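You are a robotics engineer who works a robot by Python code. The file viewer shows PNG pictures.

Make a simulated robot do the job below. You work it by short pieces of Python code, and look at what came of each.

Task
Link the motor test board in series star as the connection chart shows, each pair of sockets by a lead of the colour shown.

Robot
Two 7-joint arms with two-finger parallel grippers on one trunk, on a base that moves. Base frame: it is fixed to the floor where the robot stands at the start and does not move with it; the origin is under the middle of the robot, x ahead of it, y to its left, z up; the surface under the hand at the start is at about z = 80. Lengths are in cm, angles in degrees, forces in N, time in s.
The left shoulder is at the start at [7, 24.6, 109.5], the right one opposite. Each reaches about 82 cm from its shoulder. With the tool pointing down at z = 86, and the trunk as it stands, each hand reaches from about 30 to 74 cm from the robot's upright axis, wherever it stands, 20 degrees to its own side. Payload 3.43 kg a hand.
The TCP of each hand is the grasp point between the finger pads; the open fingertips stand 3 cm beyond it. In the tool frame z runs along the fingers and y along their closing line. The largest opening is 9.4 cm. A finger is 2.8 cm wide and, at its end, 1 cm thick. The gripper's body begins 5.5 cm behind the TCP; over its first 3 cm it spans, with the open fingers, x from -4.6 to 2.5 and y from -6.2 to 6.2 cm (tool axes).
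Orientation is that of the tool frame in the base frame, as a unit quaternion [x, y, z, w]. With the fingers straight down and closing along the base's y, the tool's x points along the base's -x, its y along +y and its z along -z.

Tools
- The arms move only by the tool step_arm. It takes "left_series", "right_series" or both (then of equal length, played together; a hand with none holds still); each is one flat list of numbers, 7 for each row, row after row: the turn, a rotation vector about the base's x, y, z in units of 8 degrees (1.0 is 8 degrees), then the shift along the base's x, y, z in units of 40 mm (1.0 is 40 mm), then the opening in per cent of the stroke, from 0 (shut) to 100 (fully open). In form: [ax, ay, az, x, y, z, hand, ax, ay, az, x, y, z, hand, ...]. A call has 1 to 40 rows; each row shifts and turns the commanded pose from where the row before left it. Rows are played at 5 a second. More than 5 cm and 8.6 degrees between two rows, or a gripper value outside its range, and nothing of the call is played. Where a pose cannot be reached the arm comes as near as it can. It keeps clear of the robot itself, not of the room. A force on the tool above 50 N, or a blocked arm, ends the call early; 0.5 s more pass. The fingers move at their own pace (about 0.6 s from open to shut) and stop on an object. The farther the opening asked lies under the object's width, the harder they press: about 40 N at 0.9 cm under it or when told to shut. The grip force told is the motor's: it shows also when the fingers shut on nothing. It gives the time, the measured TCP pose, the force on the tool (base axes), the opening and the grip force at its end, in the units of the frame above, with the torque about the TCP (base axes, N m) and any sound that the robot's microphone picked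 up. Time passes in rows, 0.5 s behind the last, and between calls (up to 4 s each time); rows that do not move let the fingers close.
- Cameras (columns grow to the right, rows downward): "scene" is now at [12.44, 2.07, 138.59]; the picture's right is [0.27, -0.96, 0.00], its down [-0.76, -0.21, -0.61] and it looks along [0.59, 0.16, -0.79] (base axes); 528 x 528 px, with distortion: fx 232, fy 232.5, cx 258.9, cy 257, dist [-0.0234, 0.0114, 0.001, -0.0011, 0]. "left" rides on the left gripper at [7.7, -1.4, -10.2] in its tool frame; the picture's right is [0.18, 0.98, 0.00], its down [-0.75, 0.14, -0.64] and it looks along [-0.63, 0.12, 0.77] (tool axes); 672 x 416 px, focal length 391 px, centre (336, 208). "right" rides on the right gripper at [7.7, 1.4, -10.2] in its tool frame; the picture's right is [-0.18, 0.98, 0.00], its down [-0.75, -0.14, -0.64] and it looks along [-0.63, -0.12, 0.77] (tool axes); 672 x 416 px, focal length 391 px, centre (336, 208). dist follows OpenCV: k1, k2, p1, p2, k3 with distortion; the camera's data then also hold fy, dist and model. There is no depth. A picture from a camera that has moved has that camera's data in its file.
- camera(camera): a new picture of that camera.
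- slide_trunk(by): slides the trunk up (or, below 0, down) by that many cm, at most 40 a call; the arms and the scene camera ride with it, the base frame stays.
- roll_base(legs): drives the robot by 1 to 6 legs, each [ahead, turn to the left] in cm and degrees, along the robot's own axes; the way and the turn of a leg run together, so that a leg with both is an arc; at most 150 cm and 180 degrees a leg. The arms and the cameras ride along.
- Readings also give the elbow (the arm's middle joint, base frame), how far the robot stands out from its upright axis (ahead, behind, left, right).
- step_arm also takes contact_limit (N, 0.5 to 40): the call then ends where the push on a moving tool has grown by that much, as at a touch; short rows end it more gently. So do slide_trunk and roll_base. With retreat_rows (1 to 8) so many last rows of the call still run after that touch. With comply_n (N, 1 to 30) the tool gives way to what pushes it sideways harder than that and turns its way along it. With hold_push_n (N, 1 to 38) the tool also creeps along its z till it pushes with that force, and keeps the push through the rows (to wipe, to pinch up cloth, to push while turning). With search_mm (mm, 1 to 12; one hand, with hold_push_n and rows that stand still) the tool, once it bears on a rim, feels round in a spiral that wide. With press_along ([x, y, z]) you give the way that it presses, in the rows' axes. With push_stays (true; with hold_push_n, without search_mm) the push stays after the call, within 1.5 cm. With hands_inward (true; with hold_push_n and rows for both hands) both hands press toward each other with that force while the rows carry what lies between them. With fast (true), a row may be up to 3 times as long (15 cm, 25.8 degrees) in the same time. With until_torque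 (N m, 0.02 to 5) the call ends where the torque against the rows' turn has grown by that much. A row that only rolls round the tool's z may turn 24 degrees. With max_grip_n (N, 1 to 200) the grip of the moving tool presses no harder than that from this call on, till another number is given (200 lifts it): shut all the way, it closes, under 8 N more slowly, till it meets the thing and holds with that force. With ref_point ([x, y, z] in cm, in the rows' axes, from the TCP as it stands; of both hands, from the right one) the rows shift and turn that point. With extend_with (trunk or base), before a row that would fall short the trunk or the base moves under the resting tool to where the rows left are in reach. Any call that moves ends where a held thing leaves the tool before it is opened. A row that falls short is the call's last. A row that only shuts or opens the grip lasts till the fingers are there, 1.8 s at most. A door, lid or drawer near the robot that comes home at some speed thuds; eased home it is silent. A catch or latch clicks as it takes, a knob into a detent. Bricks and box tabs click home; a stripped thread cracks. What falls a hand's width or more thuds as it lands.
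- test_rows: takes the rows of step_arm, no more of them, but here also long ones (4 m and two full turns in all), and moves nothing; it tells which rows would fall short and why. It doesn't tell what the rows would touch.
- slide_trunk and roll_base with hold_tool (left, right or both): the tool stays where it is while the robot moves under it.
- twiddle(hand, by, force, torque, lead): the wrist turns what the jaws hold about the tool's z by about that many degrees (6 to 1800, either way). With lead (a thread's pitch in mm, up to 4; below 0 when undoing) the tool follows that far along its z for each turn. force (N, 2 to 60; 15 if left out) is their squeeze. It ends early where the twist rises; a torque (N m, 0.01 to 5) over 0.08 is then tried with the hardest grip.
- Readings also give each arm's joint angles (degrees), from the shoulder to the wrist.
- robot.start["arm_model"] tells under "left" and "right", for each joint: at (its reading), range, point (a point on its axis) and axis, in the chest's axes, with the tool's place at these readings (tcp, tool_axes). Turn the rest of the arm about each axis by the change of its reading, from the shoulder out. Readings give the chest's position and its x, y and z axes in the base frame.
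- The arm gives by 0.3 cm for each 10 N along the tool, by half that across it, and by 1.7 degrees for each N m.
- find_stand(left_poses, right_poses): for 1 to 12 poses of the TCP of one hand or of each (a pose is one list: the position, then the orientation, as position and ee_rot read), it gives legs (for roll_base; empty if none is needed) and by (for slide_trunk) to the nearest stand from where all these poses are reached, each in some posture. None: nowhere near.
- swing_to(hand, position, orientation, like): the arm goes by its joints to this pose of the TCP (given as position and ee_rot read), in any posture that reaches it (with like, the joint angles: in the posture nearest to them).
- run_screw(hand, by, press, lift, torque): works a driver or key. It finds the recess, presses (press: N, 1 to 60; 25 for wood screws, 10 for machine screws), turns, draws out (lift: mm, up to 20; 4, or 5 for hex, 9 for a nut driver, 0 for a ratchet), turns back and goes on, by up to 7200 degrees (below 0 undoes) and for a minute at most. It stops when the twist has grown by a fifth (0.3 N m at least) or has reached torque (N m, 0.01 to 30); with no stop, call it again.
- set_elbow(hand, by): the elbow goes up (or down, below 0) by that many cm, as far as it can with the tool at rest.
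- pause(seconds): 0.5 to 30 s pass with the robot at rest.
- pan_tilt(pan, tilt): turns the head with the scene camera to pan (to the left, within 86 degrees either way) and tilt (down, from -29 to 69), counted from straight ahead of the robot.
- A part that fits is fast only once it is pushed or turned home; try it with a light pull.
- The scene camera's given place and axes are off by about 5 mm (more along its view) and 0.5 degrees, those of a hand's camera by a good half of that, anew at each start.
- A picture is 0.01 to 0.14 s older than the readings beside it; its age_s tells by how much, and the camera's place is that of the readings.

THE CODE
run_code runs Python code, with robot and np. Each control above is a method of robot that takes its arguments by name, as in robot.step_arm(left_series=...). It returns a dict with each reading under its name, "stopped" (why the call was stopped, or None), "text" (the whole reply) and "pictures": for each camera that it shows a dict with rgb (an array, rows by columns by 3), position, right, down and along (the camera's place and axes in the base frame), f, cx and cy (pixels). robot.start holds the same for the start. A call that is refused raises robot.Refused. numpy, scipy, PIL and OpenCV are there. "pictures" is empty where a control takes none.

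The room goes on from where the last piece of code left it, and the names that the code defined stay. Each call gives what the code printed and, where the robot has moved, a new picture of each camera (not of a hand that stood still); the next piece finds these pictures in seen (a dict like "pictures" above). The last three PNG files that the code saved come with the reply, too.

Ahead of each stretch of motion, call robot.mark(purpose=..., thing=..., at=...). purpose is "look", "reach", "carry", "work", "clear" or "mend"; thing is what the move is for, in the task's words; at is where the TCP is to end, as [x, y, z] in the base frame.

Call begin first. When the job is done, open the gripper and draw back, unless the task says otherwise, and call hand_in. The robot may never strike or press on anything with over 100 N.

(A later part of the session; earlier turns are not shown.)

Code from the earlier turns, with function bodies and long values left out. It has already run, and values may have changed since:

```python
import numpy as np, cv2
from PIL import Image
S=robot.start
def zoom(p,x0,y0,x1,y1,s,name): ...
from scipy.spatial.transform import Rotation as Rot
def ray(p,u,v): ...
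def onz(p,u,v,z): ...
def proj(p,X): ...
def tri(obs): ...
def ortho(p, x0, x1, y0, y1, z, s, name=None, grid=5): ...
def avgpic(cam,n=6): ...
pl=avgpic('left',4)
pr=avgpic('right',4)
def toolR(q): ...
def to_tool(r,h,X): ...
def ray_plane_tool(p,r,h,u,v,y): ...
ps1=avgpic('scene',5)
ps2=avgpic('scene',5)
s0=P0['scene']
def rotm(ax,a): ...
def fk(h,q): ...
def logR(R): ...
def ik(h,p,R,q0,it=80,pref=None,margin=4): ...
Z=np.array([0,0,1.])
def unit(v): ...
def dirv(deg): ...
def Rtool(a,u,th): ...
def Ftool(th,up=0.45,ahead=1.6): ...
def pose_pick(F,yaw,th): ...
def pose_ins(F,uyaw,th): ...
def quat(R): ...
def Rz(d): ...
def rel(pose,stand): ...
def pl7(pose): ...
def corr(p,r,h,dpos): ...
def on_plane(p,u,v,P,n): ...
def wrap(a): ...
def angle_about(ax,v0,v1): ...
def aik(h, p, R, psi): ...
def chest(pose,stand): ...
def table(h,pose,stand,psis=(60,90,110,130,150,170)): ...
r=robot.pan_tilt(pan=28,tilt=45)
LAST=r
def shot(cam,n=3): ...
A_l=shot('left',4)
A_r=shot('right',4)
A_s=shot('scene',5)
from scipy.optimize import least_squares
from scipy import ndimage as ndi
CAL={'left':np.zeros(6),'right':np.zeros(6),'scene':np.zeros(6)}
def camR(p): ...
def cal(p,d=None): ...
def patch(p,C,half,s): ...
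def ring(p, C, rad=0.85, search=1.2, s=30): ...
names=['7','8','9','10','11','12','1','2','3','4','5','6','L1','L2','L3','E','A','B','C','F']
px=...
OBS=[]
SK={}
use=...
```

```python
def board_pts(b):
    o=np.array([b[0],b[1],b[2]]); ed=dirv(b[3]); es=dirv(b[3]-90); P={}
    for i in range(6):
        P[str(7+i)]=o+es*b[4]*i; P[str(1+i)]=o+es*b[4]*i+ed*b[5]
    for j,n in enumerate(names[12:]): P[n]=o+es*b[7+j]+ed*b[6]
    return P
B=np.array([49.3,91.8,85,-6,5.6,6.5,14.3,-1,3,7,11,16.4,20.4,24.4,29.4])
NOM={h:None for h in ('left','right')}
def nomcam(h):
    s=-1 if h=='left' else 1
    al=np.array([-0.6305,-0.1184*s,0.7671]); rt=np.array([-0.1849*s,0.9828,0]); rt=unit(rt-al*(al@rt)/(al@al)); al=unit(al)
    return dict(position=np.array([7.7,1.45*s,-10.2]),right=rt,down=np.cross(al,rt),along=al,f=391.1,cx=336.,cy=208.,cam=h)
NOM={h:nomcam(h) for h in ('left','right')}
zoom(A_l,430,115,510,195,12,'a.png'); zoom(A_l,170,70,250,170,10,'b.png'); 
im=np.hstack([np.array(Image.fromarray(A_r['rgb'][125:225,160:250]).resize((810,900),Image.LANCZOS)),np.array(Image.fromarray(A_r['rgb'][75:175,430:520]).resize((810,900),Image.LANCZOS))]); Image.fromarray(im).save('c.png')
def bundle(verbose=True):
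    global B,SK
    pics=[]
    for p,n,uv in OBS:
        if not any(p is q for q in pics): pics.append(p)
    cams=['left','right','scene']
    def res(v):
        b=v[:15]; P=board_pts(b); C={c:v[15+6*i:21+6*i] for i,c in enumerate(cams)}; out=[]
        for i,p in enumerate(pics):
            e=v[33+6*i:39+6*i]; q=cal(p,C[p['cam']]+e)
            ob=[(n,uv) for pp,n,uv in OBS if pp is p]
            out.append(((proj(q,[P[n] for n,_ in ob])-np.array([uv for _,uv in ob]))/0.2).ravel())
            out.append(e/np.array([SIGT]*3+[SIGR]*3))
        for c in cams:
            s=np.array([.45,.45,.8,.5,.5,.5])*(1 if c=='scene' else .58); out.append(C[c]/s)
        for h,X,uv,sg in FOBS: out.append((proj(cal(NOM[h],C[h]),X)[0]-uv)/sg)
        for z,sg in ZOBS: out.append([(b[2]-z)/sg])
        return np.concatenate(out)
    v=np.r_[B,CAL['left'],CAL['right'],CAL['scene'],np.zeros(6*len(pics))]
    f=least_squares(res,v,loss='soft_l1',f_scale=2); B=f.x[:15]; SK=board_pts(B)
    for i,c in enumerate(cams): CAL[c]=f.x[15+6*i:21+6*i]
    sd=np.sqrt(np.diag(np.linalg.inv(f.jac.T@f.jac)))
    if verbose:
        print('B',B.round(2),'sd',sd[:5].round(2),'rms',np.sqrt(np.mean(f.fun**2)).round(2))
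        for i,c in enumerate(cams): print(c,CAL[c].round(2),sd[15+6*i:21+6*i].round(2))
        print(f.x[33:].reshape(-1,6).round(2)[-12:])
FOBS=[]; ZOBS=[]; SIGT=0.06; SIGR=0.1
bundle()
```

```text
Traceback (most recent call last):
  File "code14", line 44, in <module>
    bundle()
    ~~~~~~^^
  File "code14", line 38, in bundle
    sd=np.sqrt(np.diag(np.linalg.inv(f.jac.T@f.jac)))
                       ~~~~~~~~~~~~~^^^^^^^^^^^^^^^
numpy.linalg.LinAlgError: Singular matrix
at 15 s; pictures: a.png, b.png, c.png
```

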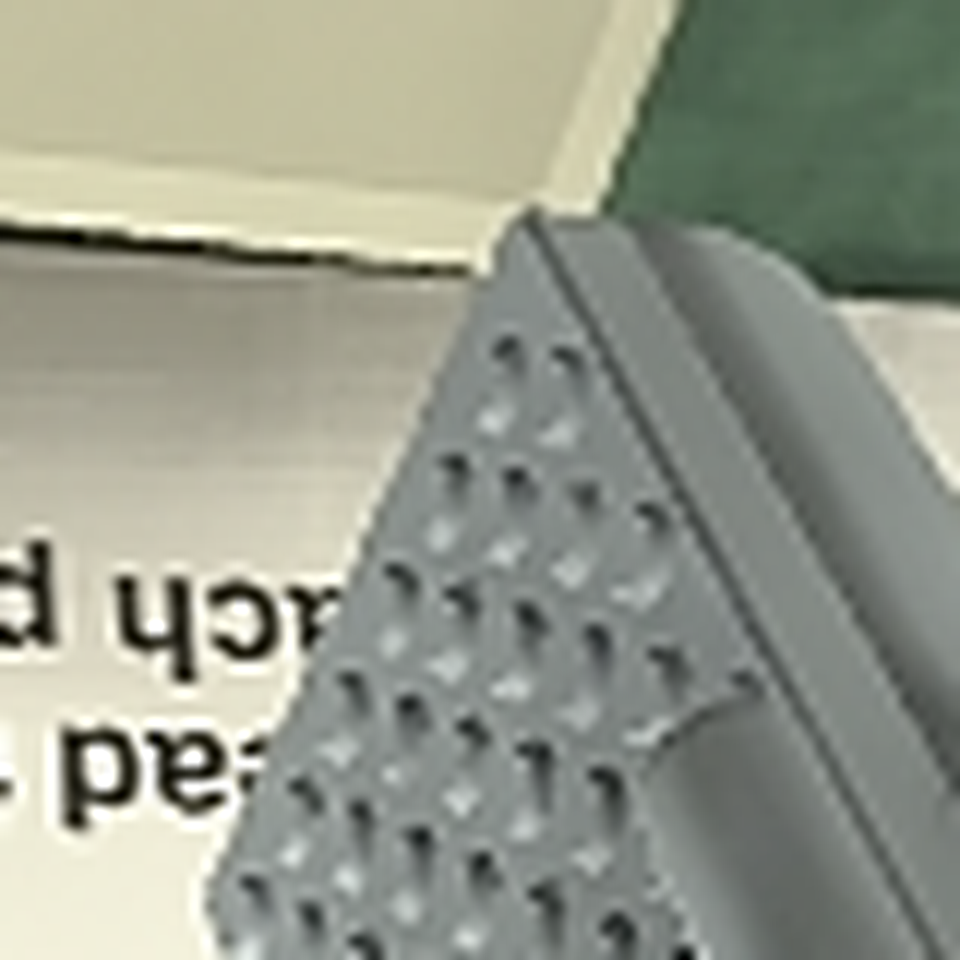

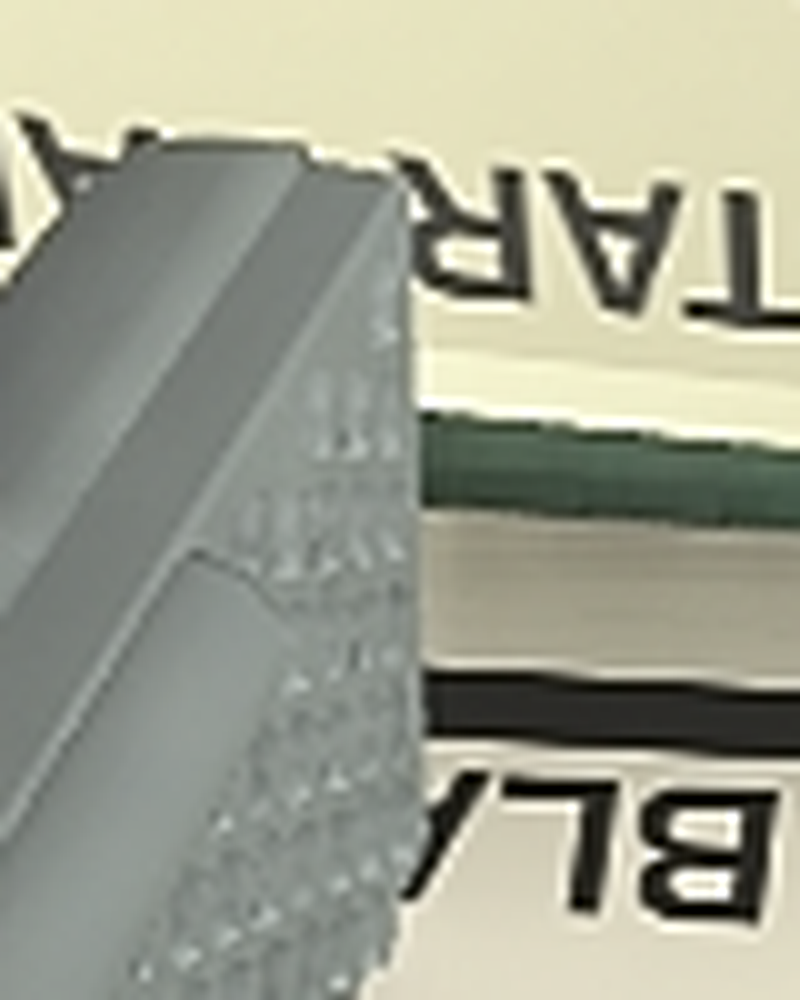

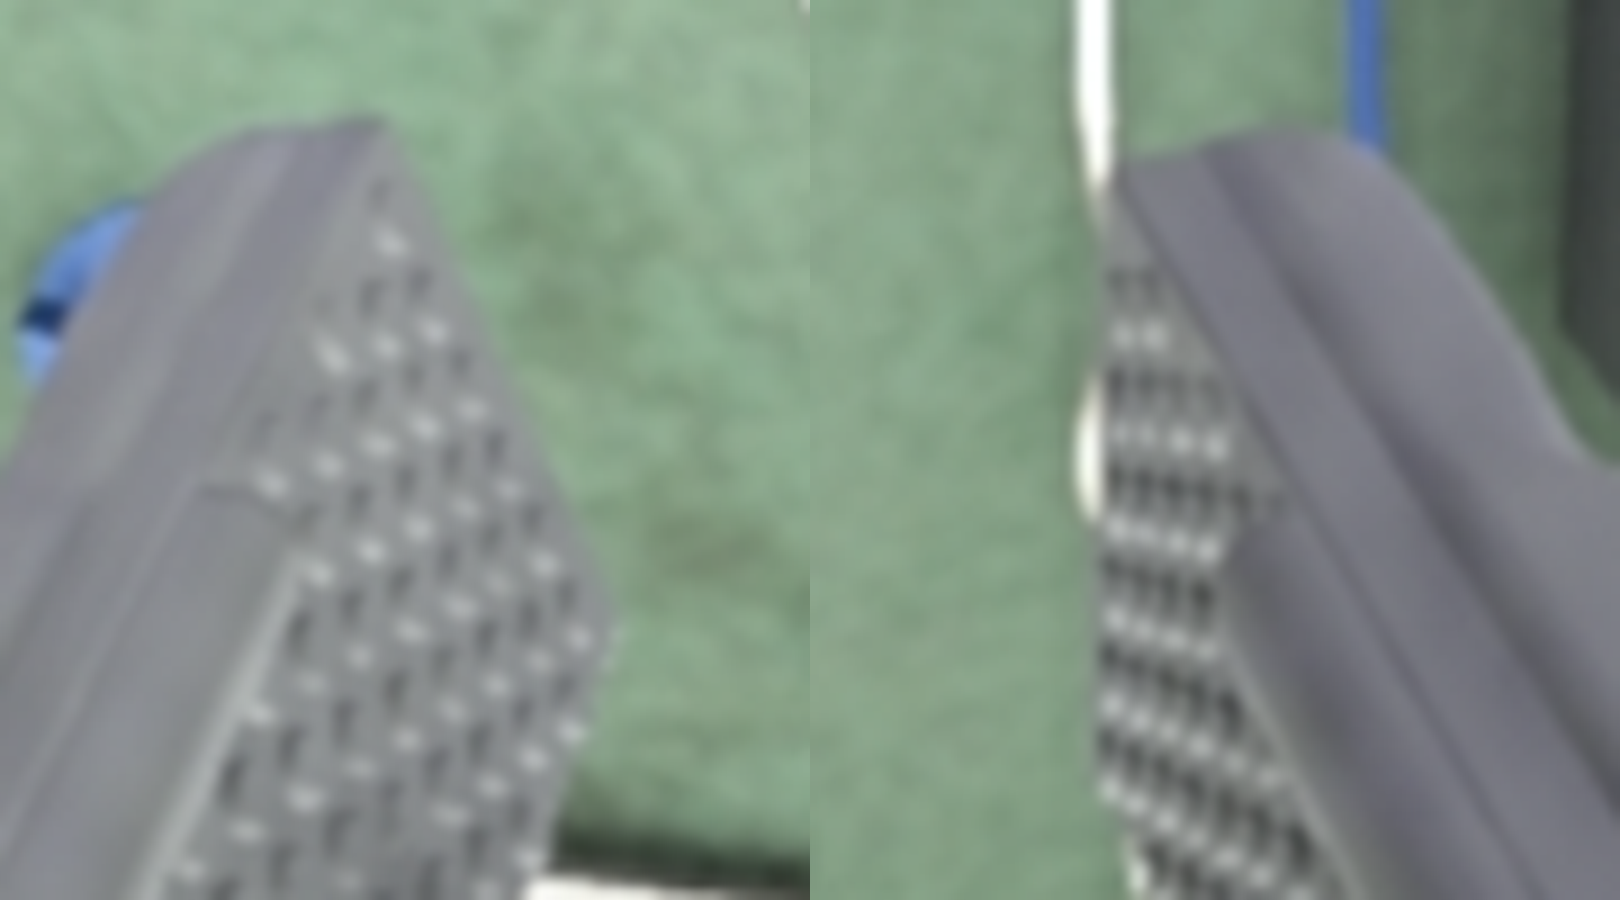

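```python
import inspect
def blueonly(p):
    q=dict(p); q['rgb']=np.repeat(p['rgb'][...,2:3],3,2); return q
def ringn(p,n,C,**k): return ring(blueonly(p) if n=='L2' else p,C,**k)
for p,C in ((A_l,[63.2,87.55,84.5]),(A_s,[63.7,88.8,84.5])):
    o=ringn(p,'L2',np.array(C)); print(o); OBS.append((p,'L2',proj(p,o[0])[0]))
FOBS=[('left',(1,1),(473.8,132.2),.7),('left',(-1,1),(446.6,189.9),1),('left',(1,-1),(210.0,87.3),.7),('left',(-1,-1),(212.3,154),1.5),
      ('right',(1,-1),(202.3,138.1),.7),('right',(-1,-1),(228.9,193.9),1),('right',(1,1),(463.4,92.8),.7),('right',(-1,1),(461.5,161),3)]
TIP=np.array([1.35,3.0])
def bundle(verbose=True):
    global B,SK,TIP
    pics=[]
    for p,n,uv in OBS:
        if not any(p is q for q in pics): pics.append(p)
    cams=['left','right','scene']
    obs=[[(n,uv) for pp,n,uv in OBS if pp is p] for p in pics]
    def res(v):
        b=v[:15]; P=board_pts(b); C={c:v[15+6*i:21+6*i] for i,c in enumerate(cams)}; out=[]; t=v[33:35]
        for i,p in enumerate(pics):
            e=v[35+6*i:41+6*i]; q=cal(p,C[p['cam']]+e); ob=obs[i]
            out.append(((proj(q,[P[n] for n,_ in ob])-np.array([uv for _,uv in ob]))/0.2).ravel())
            out.append(e/np.array([SIGT]*3+[SIGR]*3))
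        for c in cams:
            s=np.array([.45,.45,.8,.5,.5,.5])*(1 if c=='scene' else .58); out.append(C[c]/s)
        for h,(a,b_),uv,sg in FOBS: out.append((proj(cal(NOM[h],C[h]),[a*t[0],b_*4.7,t[1]])[0]-uv)/sg)
        out.append((t-[1.35,3.0])/[.1,.2])
        for z,sg in ZOBS: out.append([(b[2]-z)/sg])
        return np.concatenate(out)
    v=np.r_[B,CAL['left'],CAL['right'],CAL['scene'],TIP,np.zeros(6*len(pics))]
    f=least_squares(res,v,loss='soft_l1',f_scale=2); B=f.x[:15]; SK=board_pts(B); TIP=f.x[33:35]
    for i,c in enumerate(cams): CAL[c]=f.x[15+6*i:21+6*i]
    sd=np.sqrt(np.diag(np.linalg.pinv(f.jac.T@f.jac)))
    if verbose:
        print('B',B.round(2),'sd',sd[:5].round(2),'rms',np.sqrt(np.mean(f.fun**2)).round(2),'tip',TIP.round(2),sd[33:35].round(2))
        for i,c in enumerate(cams): print(c,CAL[c].round(2),sd[15+6*i:21+6*i].round(2))
        print(f.x[35:].reshape(-1,6).round(2)[-12:])
np.set_printoptions(suppress=True,linewidth=160)
bundle()
for n in names: print(n,SK[n].round(2),end='; ')
print()
# plug heights: near plugs seen by left (start) and scene (now)
for nm,a,b in [('red',(775,823),(230+342/5-.4,355/5-.4)),('blue',(575,722),(230+1062/5-.4,565/5-.4)),('black1',(727,775),(230+531/5-.4,480/5-.4))]:
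    print(nm,tri([(cal(A_s),70+a[0]/3.6-.4,160+a[1]/3.6-.4),(cal(pl),*b)]))
```

```text
(array([63.1756393 , 87.54140468, 84.5       ]), np.float64(0.931187817415535), np.float64(1.0))
(array([63.90603315, 88.37648025, 84.5       ]), np.float64(0.848180470881067), np.float64(0.5972222222222222))
B [49.48 91.54 84.99 -6.11  5.58  6.38 14.14 -1.15  2.85  6.81 10.79 16.18 20.16 24.14 29.11] sd [0.1  0.13 0.2  0.11 0.02] rms 0.69 tip [1.34 2.81] [0.02 0.17]
left [-0.09  0.07  0.45  0.01 -0.22  0.21] [0.04 0.11 0.14 0.15 0.13 0.11]
right [ 0.05 -0.16  0.31 -0.23 -0.04 -0.04] [0.05 0.12 0.14 0.2  0.15 0.12]
scene [ 0.61  0.12  0.29 -0.13  0.13 -0.12] [0.18 0.23 0.19 0.2  0.15 0.14]
[[ 0.01  0.01 -0.   -0.04  0.01 -0.  ]
 [ 0.01 -0.    0.    0.   -0.    0.05]
 [-0.02  0.02  0.   -0.04 -0.02 -0.01]
 [ 0.02 -0.   -0.    0.01  0.   -0.01]
 [ 0.   -0.01  0.    0.03 -0.01 -0.  ]]
7 [49.48 91.54 84.99]; 8 [48.89 85.99 84.99]; 9 [48.29 80.44 84.99]; 10 [47.7  74.89 84.99]; 11 [47.11 69.34 84.99]; 12 [46.51 63.79 84.99]; 1 [55.83 90.87 84.99]; 2 [55.23 85.31 84.99]; 3 [54.64 79.76 84.99]; 4 [54.04 74.21 84.99]; 5 [53.45 68.66 84.99]; 6 [52.85 63.11 84.99]; L1 [63.66 91.18 84.99]; L2 [63.24 87.2  84.99]; L3 [62.82 83.27 84.99]; E [62.39 79.31 84.99]; A [61.82 73.96 84.99]; B [61.39 69.99 84.99]; C [60.97 66.04 84.99]; F [60.44 61.09 84.99]; 
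red (array([43.6530808 , 42.73295509, 81.58792153]), [array([0.2, 0.1]), array([0.5, 0.2])])
blue (array([46.07009418, 57.60386217, 79.76712656]), [array([-0.3,  0.2]), array([-0.6,  0.5])])
black1 (array([45.64863931, 46.48778073, 80.9773757 ]), [array([-0.2, -0. ]), array([-0.4,  0. ])])
at 15 s; pictures: none, as the robot has not moved
```

```python
zoom(ps1,260,150,420,300,7,'a.png')
zoom(A_s,215,130,330,260,8,'b.png')
zoom(s0,120,80,240,200,8,'c.png')
```

```text
at 15 s; pictures: a.png, b.png, c.png
```

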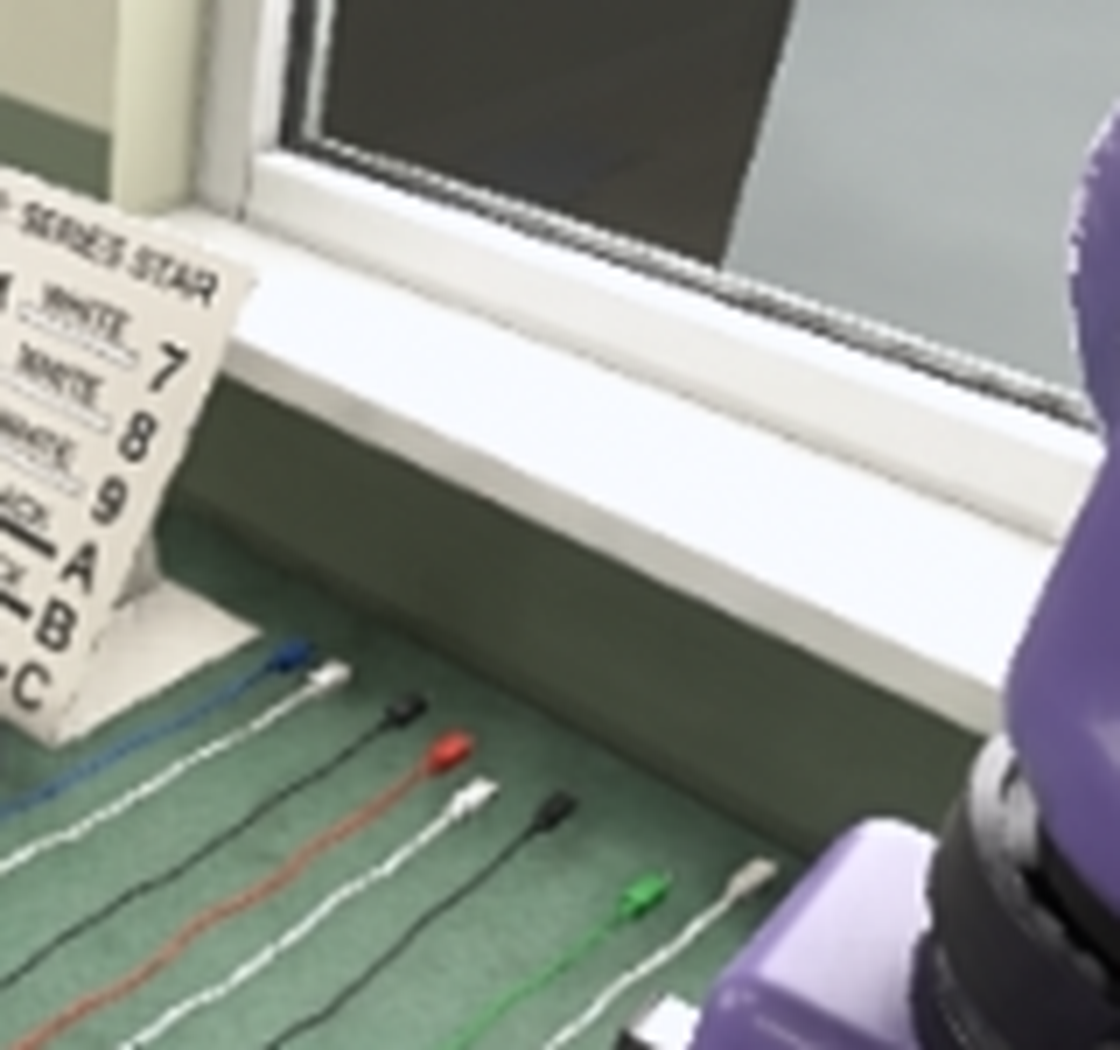

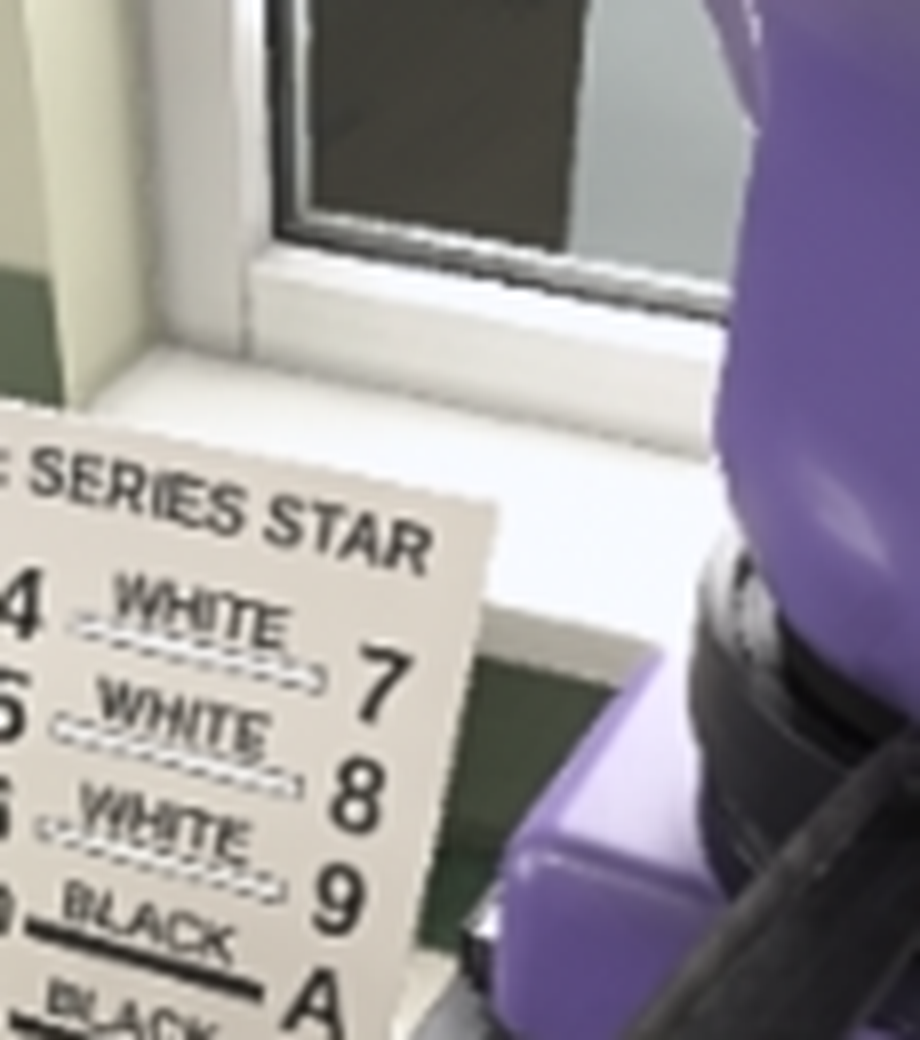

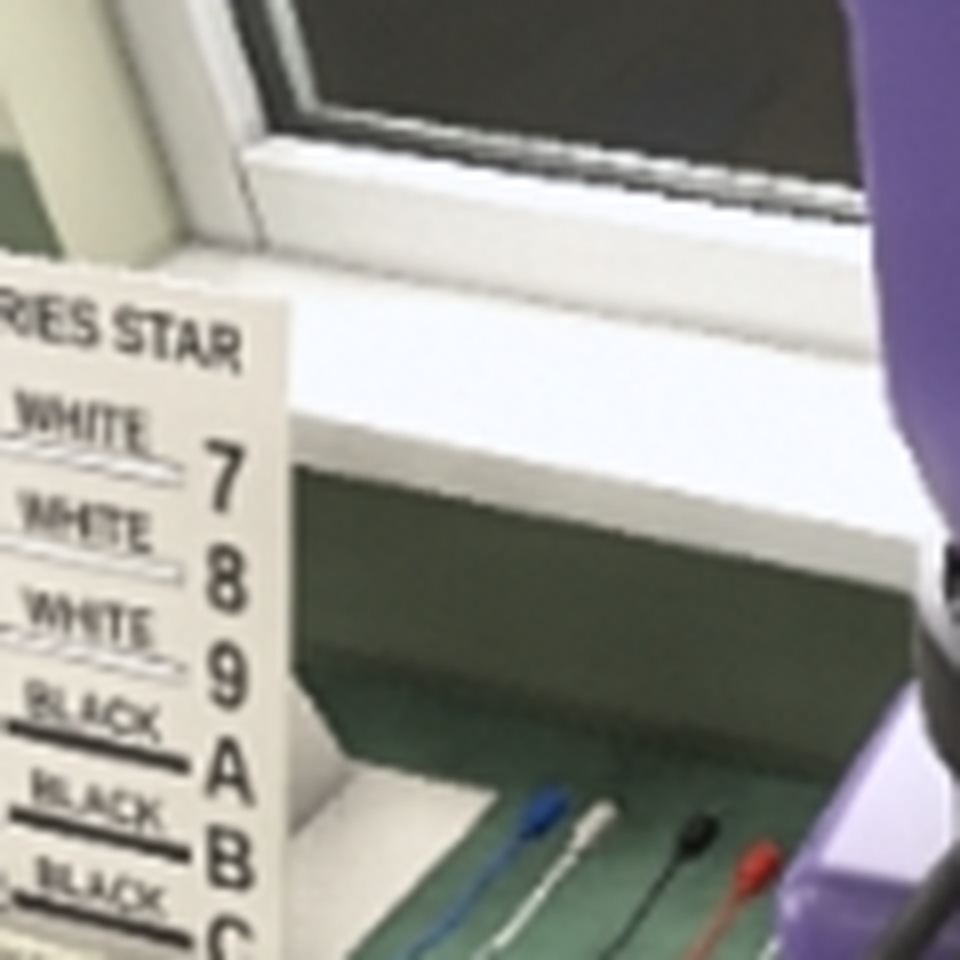

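```python
c1=cal(ps1);c2=cal(A_s);c0=cal(s0)
X,e=tri([(c1,260+242/7-.4,150+218/7-.4),(c2,215+247/8-.4,130+357/8-.4),(c0,120+263/8-.4,80+247/8-.4)]); print('frame foot',X.round(1),e)
print('sill edge',onz(c1,260+700/7,150+575/7,X[2]).round(1),onz(c1,260+1000/7,150+693/7,X[2]).round(1),onz(c0,120+700/8,80+497/8,X[2]).round(1))
print('bench back',onz(c1,260+760/7,150+835/7,80.5).round(1))
X,e=tri([(c1,260+257/7-.4,150+272/7-.4),(c2,215+497/8-.4,130+503/8-.4),(c0,120+288/8-.4,80+298/8-.4)]); print('chart top right',X.round(1),e)
print('chart bottom right',onz(c2,70+683/3.6,160+465/3.6,80.5).round(1))
X,e=tri([(c1,100+302/3.5-.4,100+310/3.5-.4),(c2,70+93/3.6-.4,160+245/3.6-.4)]); print('motor shaft top',X.round(1),e)
X,e=tri([(c1,100+303/3.5-.4,100+343/3.5-.4),(c2,70+113/3.6-.4,160+287/3.6-.4)]); print('motor top',X.round(1),e, onz(c2,70+190/3.6,160+268/3.6,X[2]).round(1))
cr=cal(A_r)
for nm,(u,v) in dict(w3=(320.5,281),g=(327,259),b2=(372.5,258),w2=(390,245),r=(414.5,250),b1=(442,251),w1=(472,241),w3n=(221,62)).items(): print(nm,onz(cr,u,v,81.1).round(2))
```

```text
frame foot [106.9  74.9  98.3] [array([ 0.1, -0. ]), array([-0. ,  0.1]), array([-0.1, -0. ])]
sill edge [84.2 28.8 98.3] [84.4 14.8 98.3] [87.1 40.8 98.3]
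bench back [91.1 23.4 80.5]
chart top right [ 84.1  56.9 105.9] [array([ 0.5, -0.5]), array([-0.1,  0.2]), array([-0.3,  0.5])]
chart bottom right [69.  56.9 80.5]
motor shaft top [ 61.8 103.1  99.1] [array([-0.1,  0. ]), array([ 0.1, -0.1])]
motor top [ 62.  104.6  94. ] [array([ 0.4, -0.2]), array([-0.5,  0.4])] [ 66.1 100.   94. ]
w3 [86.31 22.78 81.1 ]
g [81.33 25.99 81.1 ]
b2 [83.8 33.3 81.1]
w2 [81.82 36.91 81.1 ]
r [84.39 40.4  81.1 ]
b1 [86.23 44.63 81.1 ]
w1 [85.6  49.64 81.1 ]
w3n [46.08 26.77 81.1 ]
at 15 s; pictures: none, as the robot has not moved
```

```python
from scipy.spatial.transform import Slerp
from scipy.interpolate import PchipInterpolator
def upd(r):
    global LAST
    if 'left_position' in r: LAST=r
    return r
def cur(h): return np.array(LAST[h+'_position'],float),toolR(LAST[h+'_ee_rot'])
def chestT():
    return np.array(LAST['chest position'],float),np.array(LAST['chest axes'],float).T
def tochest(pose):
    c,R=chestT(); return R.T@(pose[0]-c),R.T@pose[1]
def wfk(h,q):
    c,Rc=chestT(); p,R,pts,axs=fk(h,q); return c+Rc@p,Rc@R,c+pts@Rc.T
def posture(h,pose,psi,neg=True):
    for q,E in aik(h,*tochest(pose),psi):
        if (q[5]<0)==neg: return q
def psi_of(h,q):
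    p,R,pts,_=fk(h,q); sg=1 if h=='left' else -1; Sx=pts[1]; n=unit(pts[5]-Sx); dn=unit(-Z-n*(-Z@n)); out=np.cross(n,dn)*sg; e=pts[3]-Sx
    return np.degrees(np.arctan2(e@out,e@dn))%360,np.linalg.norm(pts[5]-Sx)
def show_swing(h,q1,n=9):
    q0=np.array(LAST[h+'_joint angles'])
    for t in np.linspace(0,1,n):
        p,R,pts=wfk(h,q0+(q1-q0)*t); print('%.2f'%t,'tip',(p+3*R[:,2]).round(0),'cam',(p+R@[7.7,0,-10.2]).round(0),'W',pts[5].round(0),'E',pts[3].round(0))
def Rpitch(yaw,down):   # tool z along yaw, 'down' degrees under the level, camera on top
    return Rtool(dirv(yaw),Z,down)
RW=(np.array([62,5,105.]),Rpitch(0,48))
for psi in (70,90,110): print(psi,posture('right',RW,psi).round(0))
show_swing('right',posture('right',RW,95))
ZB=80.5
Fn=np.array([44.7,26.9,ZB+0.6])
p,R=pose_pick(Fn,176,30); print(p)
LW=(p+[1,0,9.],Rpitch(176,38))
for psi in (90,110,130): print(psi,posture('left',LW,psi), posture('left',(p,R),psi))
show_swing('left',posture('left',LW,110))
print(psi_of('left',posture('left',(p,R),110)))
```

```text
70 [ 58.  68. 143. 120. -84. -96. 118.]
90 [115.  76.  79. 120. -81. -76. 120.]
110 [160.  64.  29. 120. -77. -57. 124.]
0.00 tip [ 43.  42. 114.] cam [ 35.  43. 127.] W [ 43.  42. 136.] E [ 33.  10. 132.]
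0.12 tip [ 58.  40. 117.] cam [ 45.  43. 125.] W [ 45.  37. 135.] E [ 32.   6. 131.]
0.25 tip [ 67.  37. 126.] cam [ 53.  40. 128.] W [ 48.  32. 134.] E [ 32.   3. 130.]
0.38 tip [ 70.  35. 134.] cam [ 55.  37. 131.] W [ 49.  27. 133.] E [ 30.  -1. 128.]
0.50 tip [ 68.  34. 136.] cam [ 53.  33. 131.] W [ 50.  22. 131.] E [ 29.  -4. 126.]
0.62 tip [ 65.  34. 131.] cam [ 51.  28. 127.] W [ 51.  17. 129.] E [ 27.  -6. 123.]
0.75 tip [ 64.  29. 120.] cam [ 50.  23. 122.] W [ 51.  12. 126.] E [ 25.  -8. 121.]
0.88 tip [ 64.  19. 110.] cam [ 51.  18. 116.] W [ 50.   8. 123.] E [ 23. -10. 118.]
1.00 tip [ 64.   5. 103.] cam [ 52.  12. 110.] W [ 49.   5. 119.] E [ 20. -11. 115.]
[48.21449417 26.65424263 83.3191343 ]
90 [  85.3734518    -1.36240516   86.77570105   62.8859429     2.31616262 -127.81043392  119.46142711] [  75.35093806   -6.56330081   80.57866568   50.82816887    3.17575106 -128.54016933  110.25112882]
110 [  96.27694107   -3.5494579    70.588036     62.8859429    13.29632966 -119.02235493  106.20773184] [  84.14755317   -9.35166366   63.99408535   50.82816887   15.97936721 -121.36960645   99.21315986]
130 [ 106.21060795   -8.64260697   54.99022163   62.8859429    27.50298531 -114.41191988   94.49663549] [  91.88508551  -14.48835837   47.79109856   50.82816887   31.41887479 -117.83441979   89.55463056]
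0.00 tip [ 58.  81. 104.] cam [ 51.  82. 117.] W [ 58.  81. 126.] E [ 32.  63. 138.]
0.12 tip [ 61.  74. 100.] cam [ 56.  74. 114.] W [ 65.  72. 122.] E [ 36.  62. 136.]
0.25 tip [62. 66. 96.] cam [ 59.  66. 111.] W [ 69.  63. 116.] E [ 41.  61. 133.]
0.38 tip [61. 58. 91.] cam [ 60.  57. 107.] W [ 70.  54. 111.] E [ 44.  60. 130.]
0.50 tip [58. 50. 88.] cam [ 59.  49. 103.] W [ 70.  45. 106.] E [ 47.  59. 127.]
0.62 tip [54. 43. 87.] cam [ 56.  41. 102.] W [ 67.  38. 104.] E [ 49.  58. 123.]
0.75 tip [51. 36. 87.] cam [ 54.  35. 101.] W [ 65.  32. 103.] E [ 51.  57. 120.]
0.88 tip [48. 31. 88.] cam [ 52.  30. 103.] W [ 64.  28. 103.] E [ 52.  56. 116.]
1.00 tip [47. 27. 91.] cam [ 52.  26. 105.] W [ 64.  26. 104.] E [ 52.  56. 112.]
(np.float64(110.02636806841984), np.float64(58.94147060078003))
at 15 s; pictures: none, as the robot has not moved
```

```python
def swing(h,pose,psi,purpose,thing):
    q=posture(h,pose,psi); robot.mark(purpose=purpose,thing=thing,at=[float(v) for v in pose[0]])
    r=upd(robot.swing_to(hand=h,position=[float(v) for v in pose[0]],orientation=[float(v) for v in quat(pose[1])],like=[float(v) for v in q]))
    print(h,r['stopped'],r['time'],r[h+'_position'],r[h+'_joint angles'],np.round(psi_of(h,r[h+'_joint angles']),1),r[h+'_contact_force']); return r
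RW=(np.array([64,6,104.]),Rpitch(0,45))
swing('right',RW,88,'reach','white lead, far plug')
LW=(np.array([49.5,27,95.]),Rpitch(176,42))
show_swing('left',posture('left',LW,115))
swing('left',LW,115,'reach','white lead, near plug')
```

```text
right None 19.7 [63.99, 5.98, 104.05] [169.3, 13.6, -2.3, 119.2, 12.0, -7.1, 151.9] [166.8  36.9] [-0.3, 0.6, 0.1]
0.00 tip [ 58.  81. 104.] cam [ 51.  82. 117.] W [ 58.  81. 126.] E [ 32.  63. 138.]
0.12 tip [ 61.  74. 100.] cam [ 56.  75. 115.] W [ 65.  73. 122.] E [ 36.  62. 136.]
0.25 tip [62. 66. 96.] cam [ 59.  66. 111.] W [ 69.  64. 117.] E [ 40.  61. 134.]
0.38 tip [61. 58. 92.] cam [ 60.  58. 108.] W [ 70.  55. 112.] E [ 43.  60. 131.]
0.50 tip [58. 51. 90.] cam [ 59.  50. 105.] W [ 69.  46. 108.] E [ 46.  59. 128.]
0.62 tip [55. 43. 88.] cam [ 56.  42. 103.] W [ 67.  39. 106.] E [ 48.  58. 125.]
0.75 tip [52. 37. 88.] cam [ 54.  36. 103.] W [ 65.  33. 105.] E [ 50.  58. 122.]
0.88 tip [49. 31. 90.] cam [ 52.  31. 105.] W [ 64.  28. 106.] E [ 51.  57. 118.]
1.00 tip [47. 27. 93.] cam [ 52.  27. 108.] W [ 64.  26. 108.] E [ 52.  57. 115.]
left None 22.9 [49.68, 27.02, 95.03] [104.2, -2.9, 67.1, 66.9, 15.7, -115.6, 103.7] [117.3  55.4] [0.7, -0.6, 0.3]
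at 23 s; pictures: scene, right, left
```

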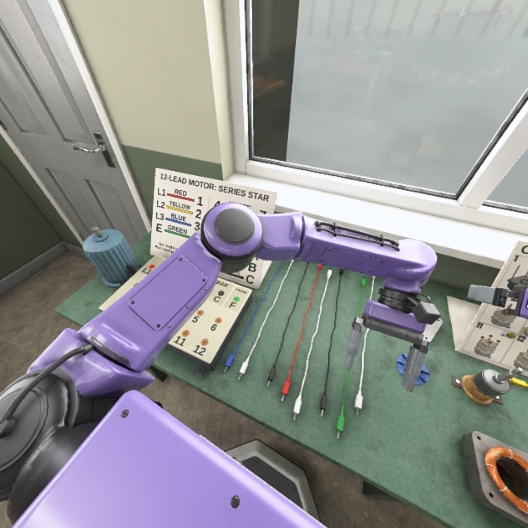

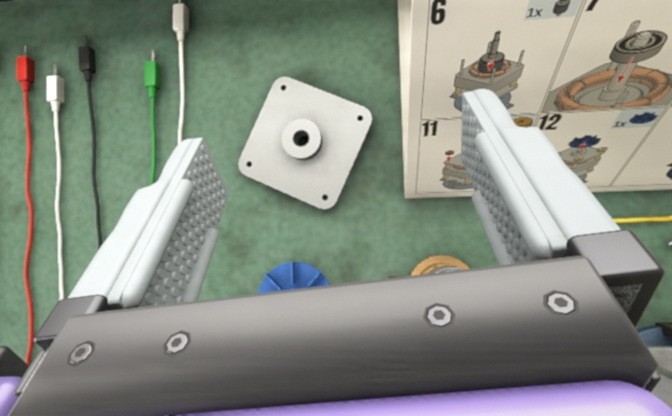

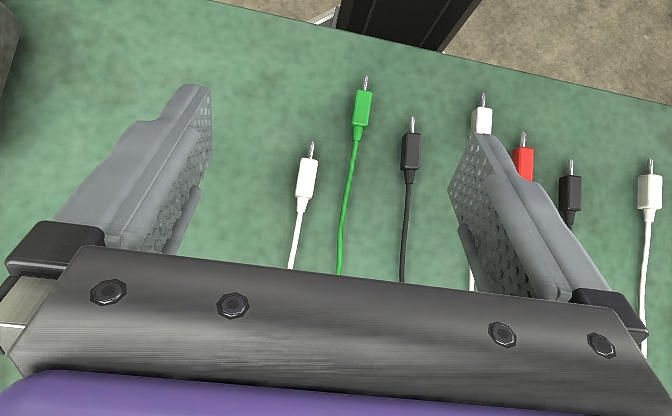

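```python
B_l=shot('left',4); B_r=shot('right',4); B_s=shot('scene',4)
zoom(B_l,280,60,440,230,7,'a.png')
zoom(B_l,530,140,672,250,8,'b.png')
zoom(B_r,0,0,210,130,6,'c.png')
print(to_tool(LAST,'left',B_l['position']).round(2),to_tool(LAST,'right',B_r['position']).round(2))
```

```text
[  7.95  -1.44 -10.15] [  7.74   1.28 -10.13]
at 23 s; pictures: a.png, b.png, c.png
```

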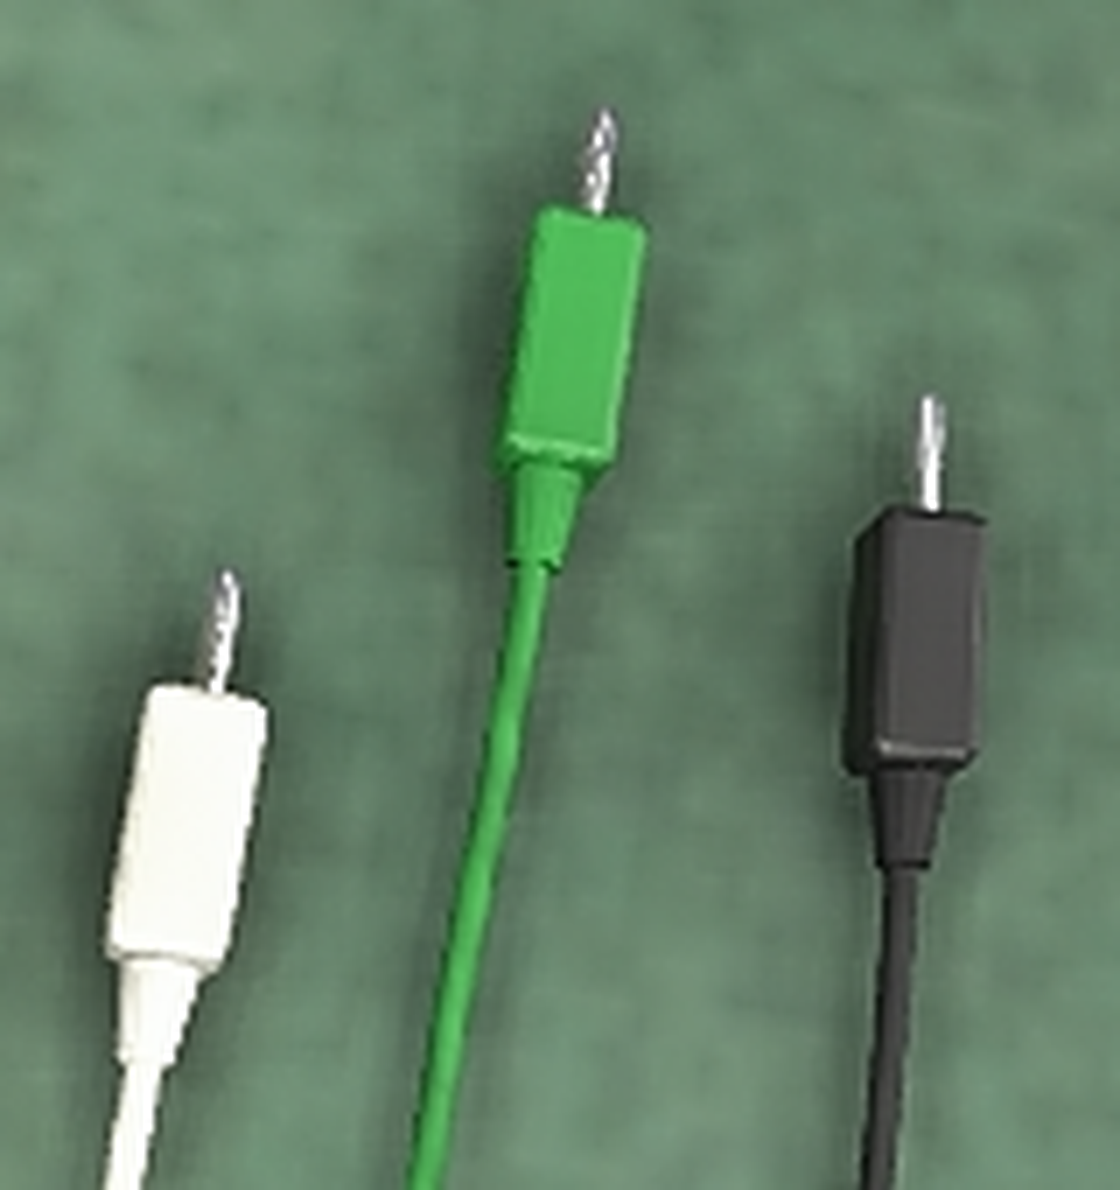

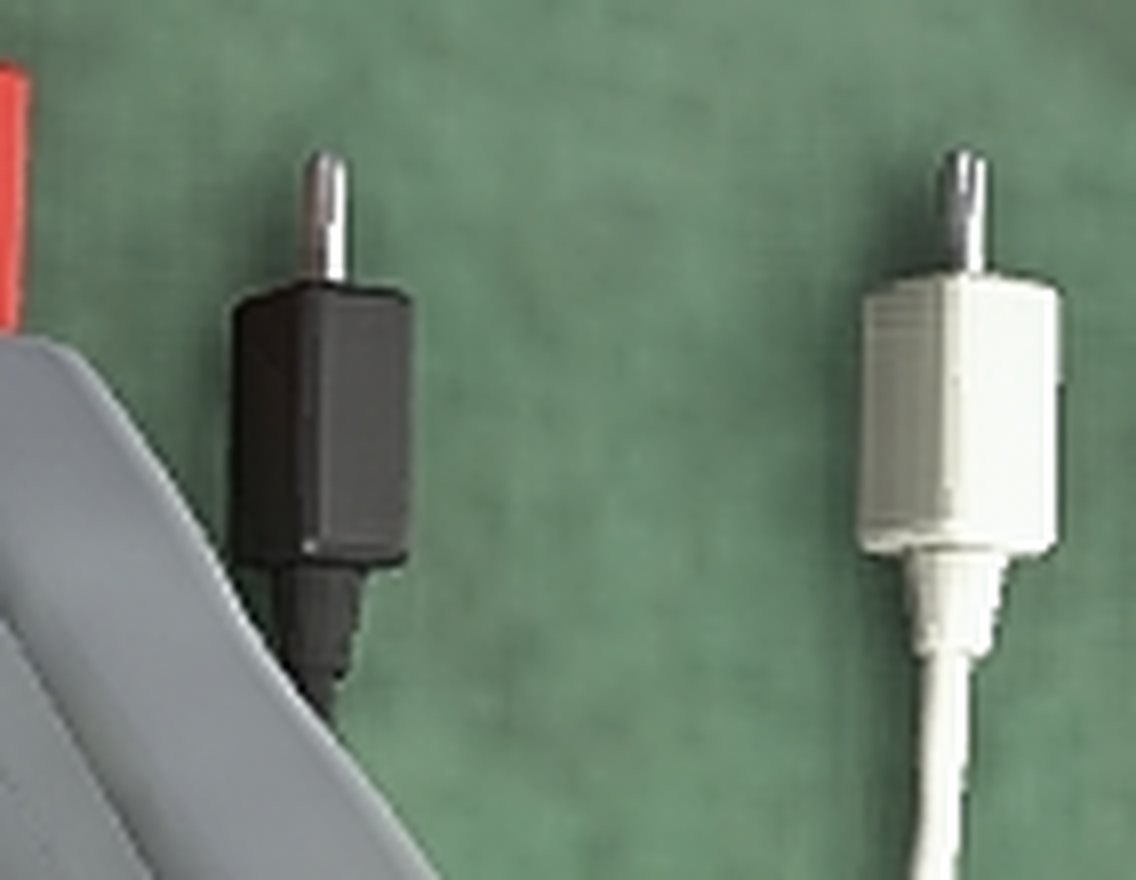

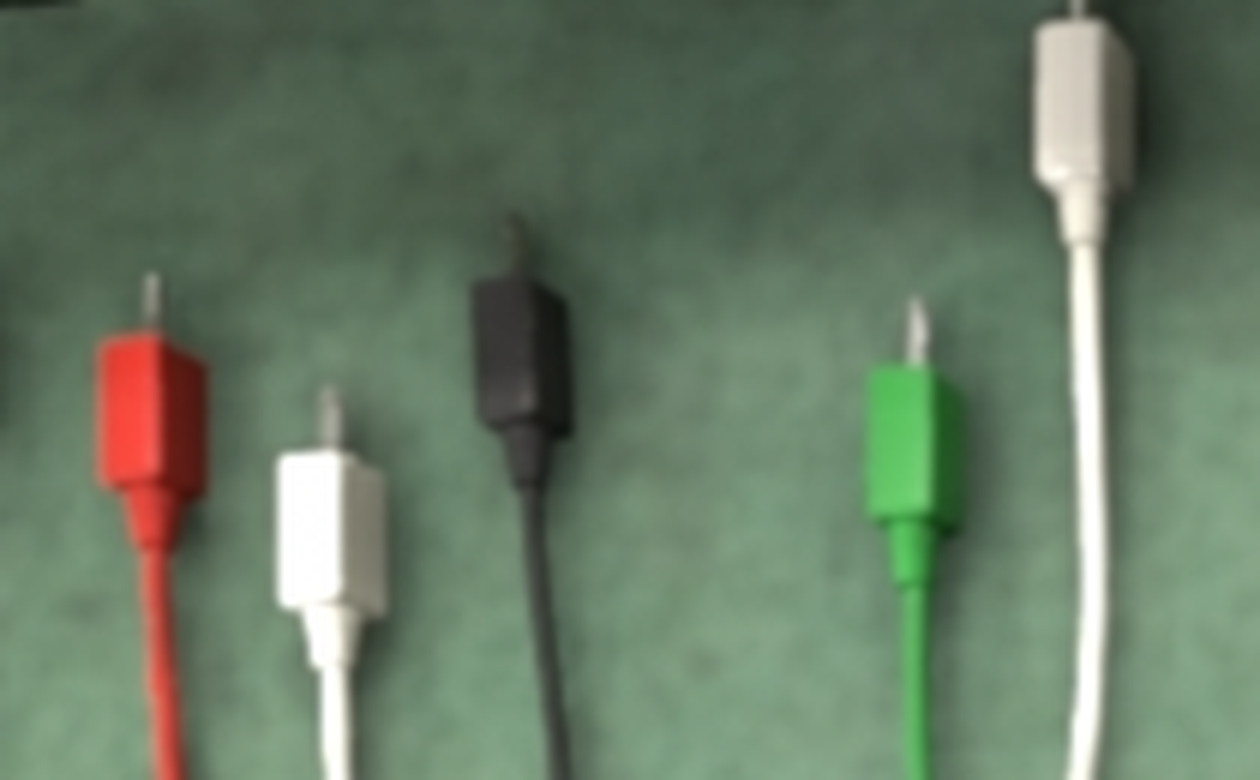

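```python
DIM=dict(L=2.6,W=1.2,H=1.2,P=1.6,c=0.08)
def plug_verts(F,a,u,D=None):
    D=D or DIM; s=np.cross(u,a); c=D['c']; V=[]
    for i in (0,1):
        for j in (-1,1):
            for k in (-1,1):
                for m in range(3):
                    l=(0 if i==0 else -D['L'])+(0 if m==0 else (-c if i==0 else c))
                    V.append(F+a*l+s*j*(D['W']/2-(0 if m==1 else c))+u*k*(D['H']/2-(0 if m==2 else c)))
    return np.array(V)
def hull(p,V):
    uv=proj(p,V); i=cv2.convexHull(uv.astype(np.float32),returnPoints=False)[:,0]; return uv[i]
def hull_sd(H,Q):
    e=np.roll(H,-1,0)-H; ln=np.linalg.norm(e,axis=1); ok=ln>1e-6; e=e[ok]/ln[ok,None]; H0=H[ok]; n=np.stack([e[:,1],-e[:,0]],1)
    if (n*(H0-H.mean(0))).sum()<0: n=-n
    d=np.einsum('qij,ij->qi',Q[:,None,:]-H0[None],n); return d.max(1),n[d.argmax(1)]
def seg_d(Q,A,B_):
    t=np.clip((Q-A)@(B_-A)/((B_-A)@(B_-A)+1e-9),0,1); return np.linalg.norm(Q-A-t[:,None]*(B_-A),axis=1)
def edge_pts(p,F,a,u,rng=3,D=None,mask=None):
    D=D or DIM; H=hull(p,plug_verts(F,a,u,D)); Q=[]
    for A,B_ in zip(H,np.roll(H,-1,0)):
        n=int(np.linalg.norm(B_-A)/1.0)
        if n>=3: Q+=[A+(B_-A)*(i+.5)/n for i in range(n)]
    Q=np.array(Q); _,N=hull_sd(H,Q)
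    sc=p['f']/((F-p['position'])@p['along'])
    k=proj(p,[F,F+a*D['P'],F-a*D['L'],F-a*(D['L']+3)])
    ok=(seg_d(Q,k[0],k[1])>0.25*sc+1)&(seg_d(Q,k[2],k[3])>0.46*sc+1)
    hh,ww=p['rgb'].shape[:2]; ok&=(Q[:,0]>rng)&(Q[:,0]<ww-rng-1)&(Q[:,1]>rng)&(Q[:,1]<hh-rng-1)
    if mask is not None: ok&=mask(Q)
    Q=Q[ok];N=N[ok]; t=np.arange(-rng,rng+.01,0.25); X=Q[:,None,:]+N[:,None,:]*t[None,:,None]
    im=cv2.GaussianBlur(p['rgb'].astype(np.float32),(0,0),0.6)
    pf=np.stack([ndi.map_coordinates(im[...,c],[X[...,1],X[...,0]],order=1) for c in range(3)],-1)
    g=np.linalg.norm(np.gradient(pf,axis=1),axis=-1); g=ndi.gaussian_filter1d(g,1.2,axis=1)*np.exp(-(t/(1.6*rng))**2)
    m=g.max(1); w=np.clip(g-0.7*m[:,None],0,None)*(np.abs(t[None]-t[g.argmax(1)][:,None])<1.3); te=(w*t).sum(1)/(w.sum(1)+1e-9)
    return (Q+N*te[:,None])[m>1.0]
def fit_lying(pics,F,yaw,freez=False,freeD=False,rngs=(5,3,2)):
    v=np.r_[F,yaw,DIM['L'],DIM['W'],DIM['H']].astype(float); idx=[0,1,3]+([2] if freez else [])+([4,5,6] if freeD else [])
    for rg in rngs:
        D=dict(DIM,L=v[4],W=v[5],H=v[6]); E=[edge_pts(p,v[:3],dirv(v[3]),Z,rg,D) for p in pics]
        def res(x):
            w=v.copy(); w[idx]=x; D=dict(DIM,L=w[4],W=w[5],H=w[6]); V=plug_verts(w[:3],dirv(w[3]),Z,D)
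            return np.concatenate([hull_sd(hull(p,V),e)[0] for p,e in zip(pics,E)])
        f=least_squares(res,v[idx],loss='cauchy',f_scale=0.5,diff_step=None); v[idx]=f.x
    return v,np.median(np.abs(f.fun)),len(f.fun)
def overlay(p,items,name=None,s=8,pad=22,pts=()):
    c=np.concatenate([proj(p,[F+a*DIM['P'],F-a*(DIM['L']+1.2)]) for F,a,u in items]); hh,ww=p['rgb'].shape[:2]
    x0,y0=np.maximum(c.min(0)-pad,0).astype(int); x1,y1=np.minimum(c.max(0)+pad,[ww,hh]).astype(int)
    im=cv2.resize(np.ascontiguousarray(p['rgb'][y0:y1,x0:x1]),None,fx=s,fy=s,interpolation=cv2.INTER_CUBIC)
    T=lambda q:((np.array(q)-[x0,y0]+.5)*s-.5).round().astype(np.int32)
    for F,a,u in items:
        cv2.polylines(im,[T(hull(p,plug_verts(F,a,u)))],True,(255,0,255),1)
        k=T(proj(p,[F,F+a*DIM['P']])); cv2.drawMarker(im,tuple(int(t) for t in k[1]),(255,0,0),cv2.MARKER_CROSS,14,1); cv2.drawMarker(im,tuple(int(t) for t in k[0]),(0,255,255),cv2.MARKER_CROSS,8,1)
    for X in pts: cv2.drawMarker(im,tuple(int(t) for t in T(proj(p,X))[0]),(0,0,255),cv2.MARKER_TILTED_CROSS,14,1)
    if name: Image.fromarray(im).save(name)
    return im
def hcat(ims,name):
    H=max(i.shape[0] for i in ims); Image.fromarray(np.hstack([np.pad(i,((0,H-i.shape[0]),(0,6),(0,0))) for i in ims])).save(name)
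cb=cal(B_l); cp=cal(pl); res_={}
tips={'w3':((280+229/7,60+568/7),(120.7,33)),'b2':((280+932/7,60+394/7),(203.5,18)),'b1':((530+328/8,140+150/8),(230+567/5,345/5)),'w1':((530+966/8,140+150/8),(230+933/5,377/5))}
ims=[]
for nm,(a,b) in tips.items():
    T,e=tri([(cb,a[0]-.5,a[1]-.5),(cp,b[0]-.5,b[1]-.5)]); print(nm,'tip',T.round(2),e)
    v,m,n=fit_lying([cb,cp],T+[1.6,-.1,0],176,True,True); print(v.round(2),round(m,2),n,'pin',round((T-v[:3])@dirv(v[3]),2)); res_[nm]=v
    ims+=[overlay(cb,[(v[:3],dirv(v[3]),Z)],s=6,pad=14)]
hcat(ims,'a.png')
```

```text
w3 tip [43.45 26.91 80.64] [array([0.4, 0.4]), array([-0.4, -0.3])]
[ 44.88  26.74  80.64 174.     2.7    1.17   1.09] 0.15 147 pin 1.44
b2 tip [40.9  34.13 80.7 ] [array([0.1, 0.1]), array([-0.1, -0.1])]
[ 42.35  34.02  80.57 178.88   2.6    1.15   0.9 ] 0.21 137 pin 1.45
b1 tip [43.04 46.72 80.71] [array([0.1, 0.1]), array([-0. , -0.1])]
[ 44.44  46.69  80.57 176.75   2.64   0.99   1.29] 0.13 133 pin 1.4
w1 tip [42.43 53.59 80.71] [array([-0.4, -0.3]), array([0.2, 0.3])]
[ 43.86  53.59  80.59 174.98   2.6    0.85   1.39] 0.1 134 pin 1.43
at 23 s; pictures: a.png
```

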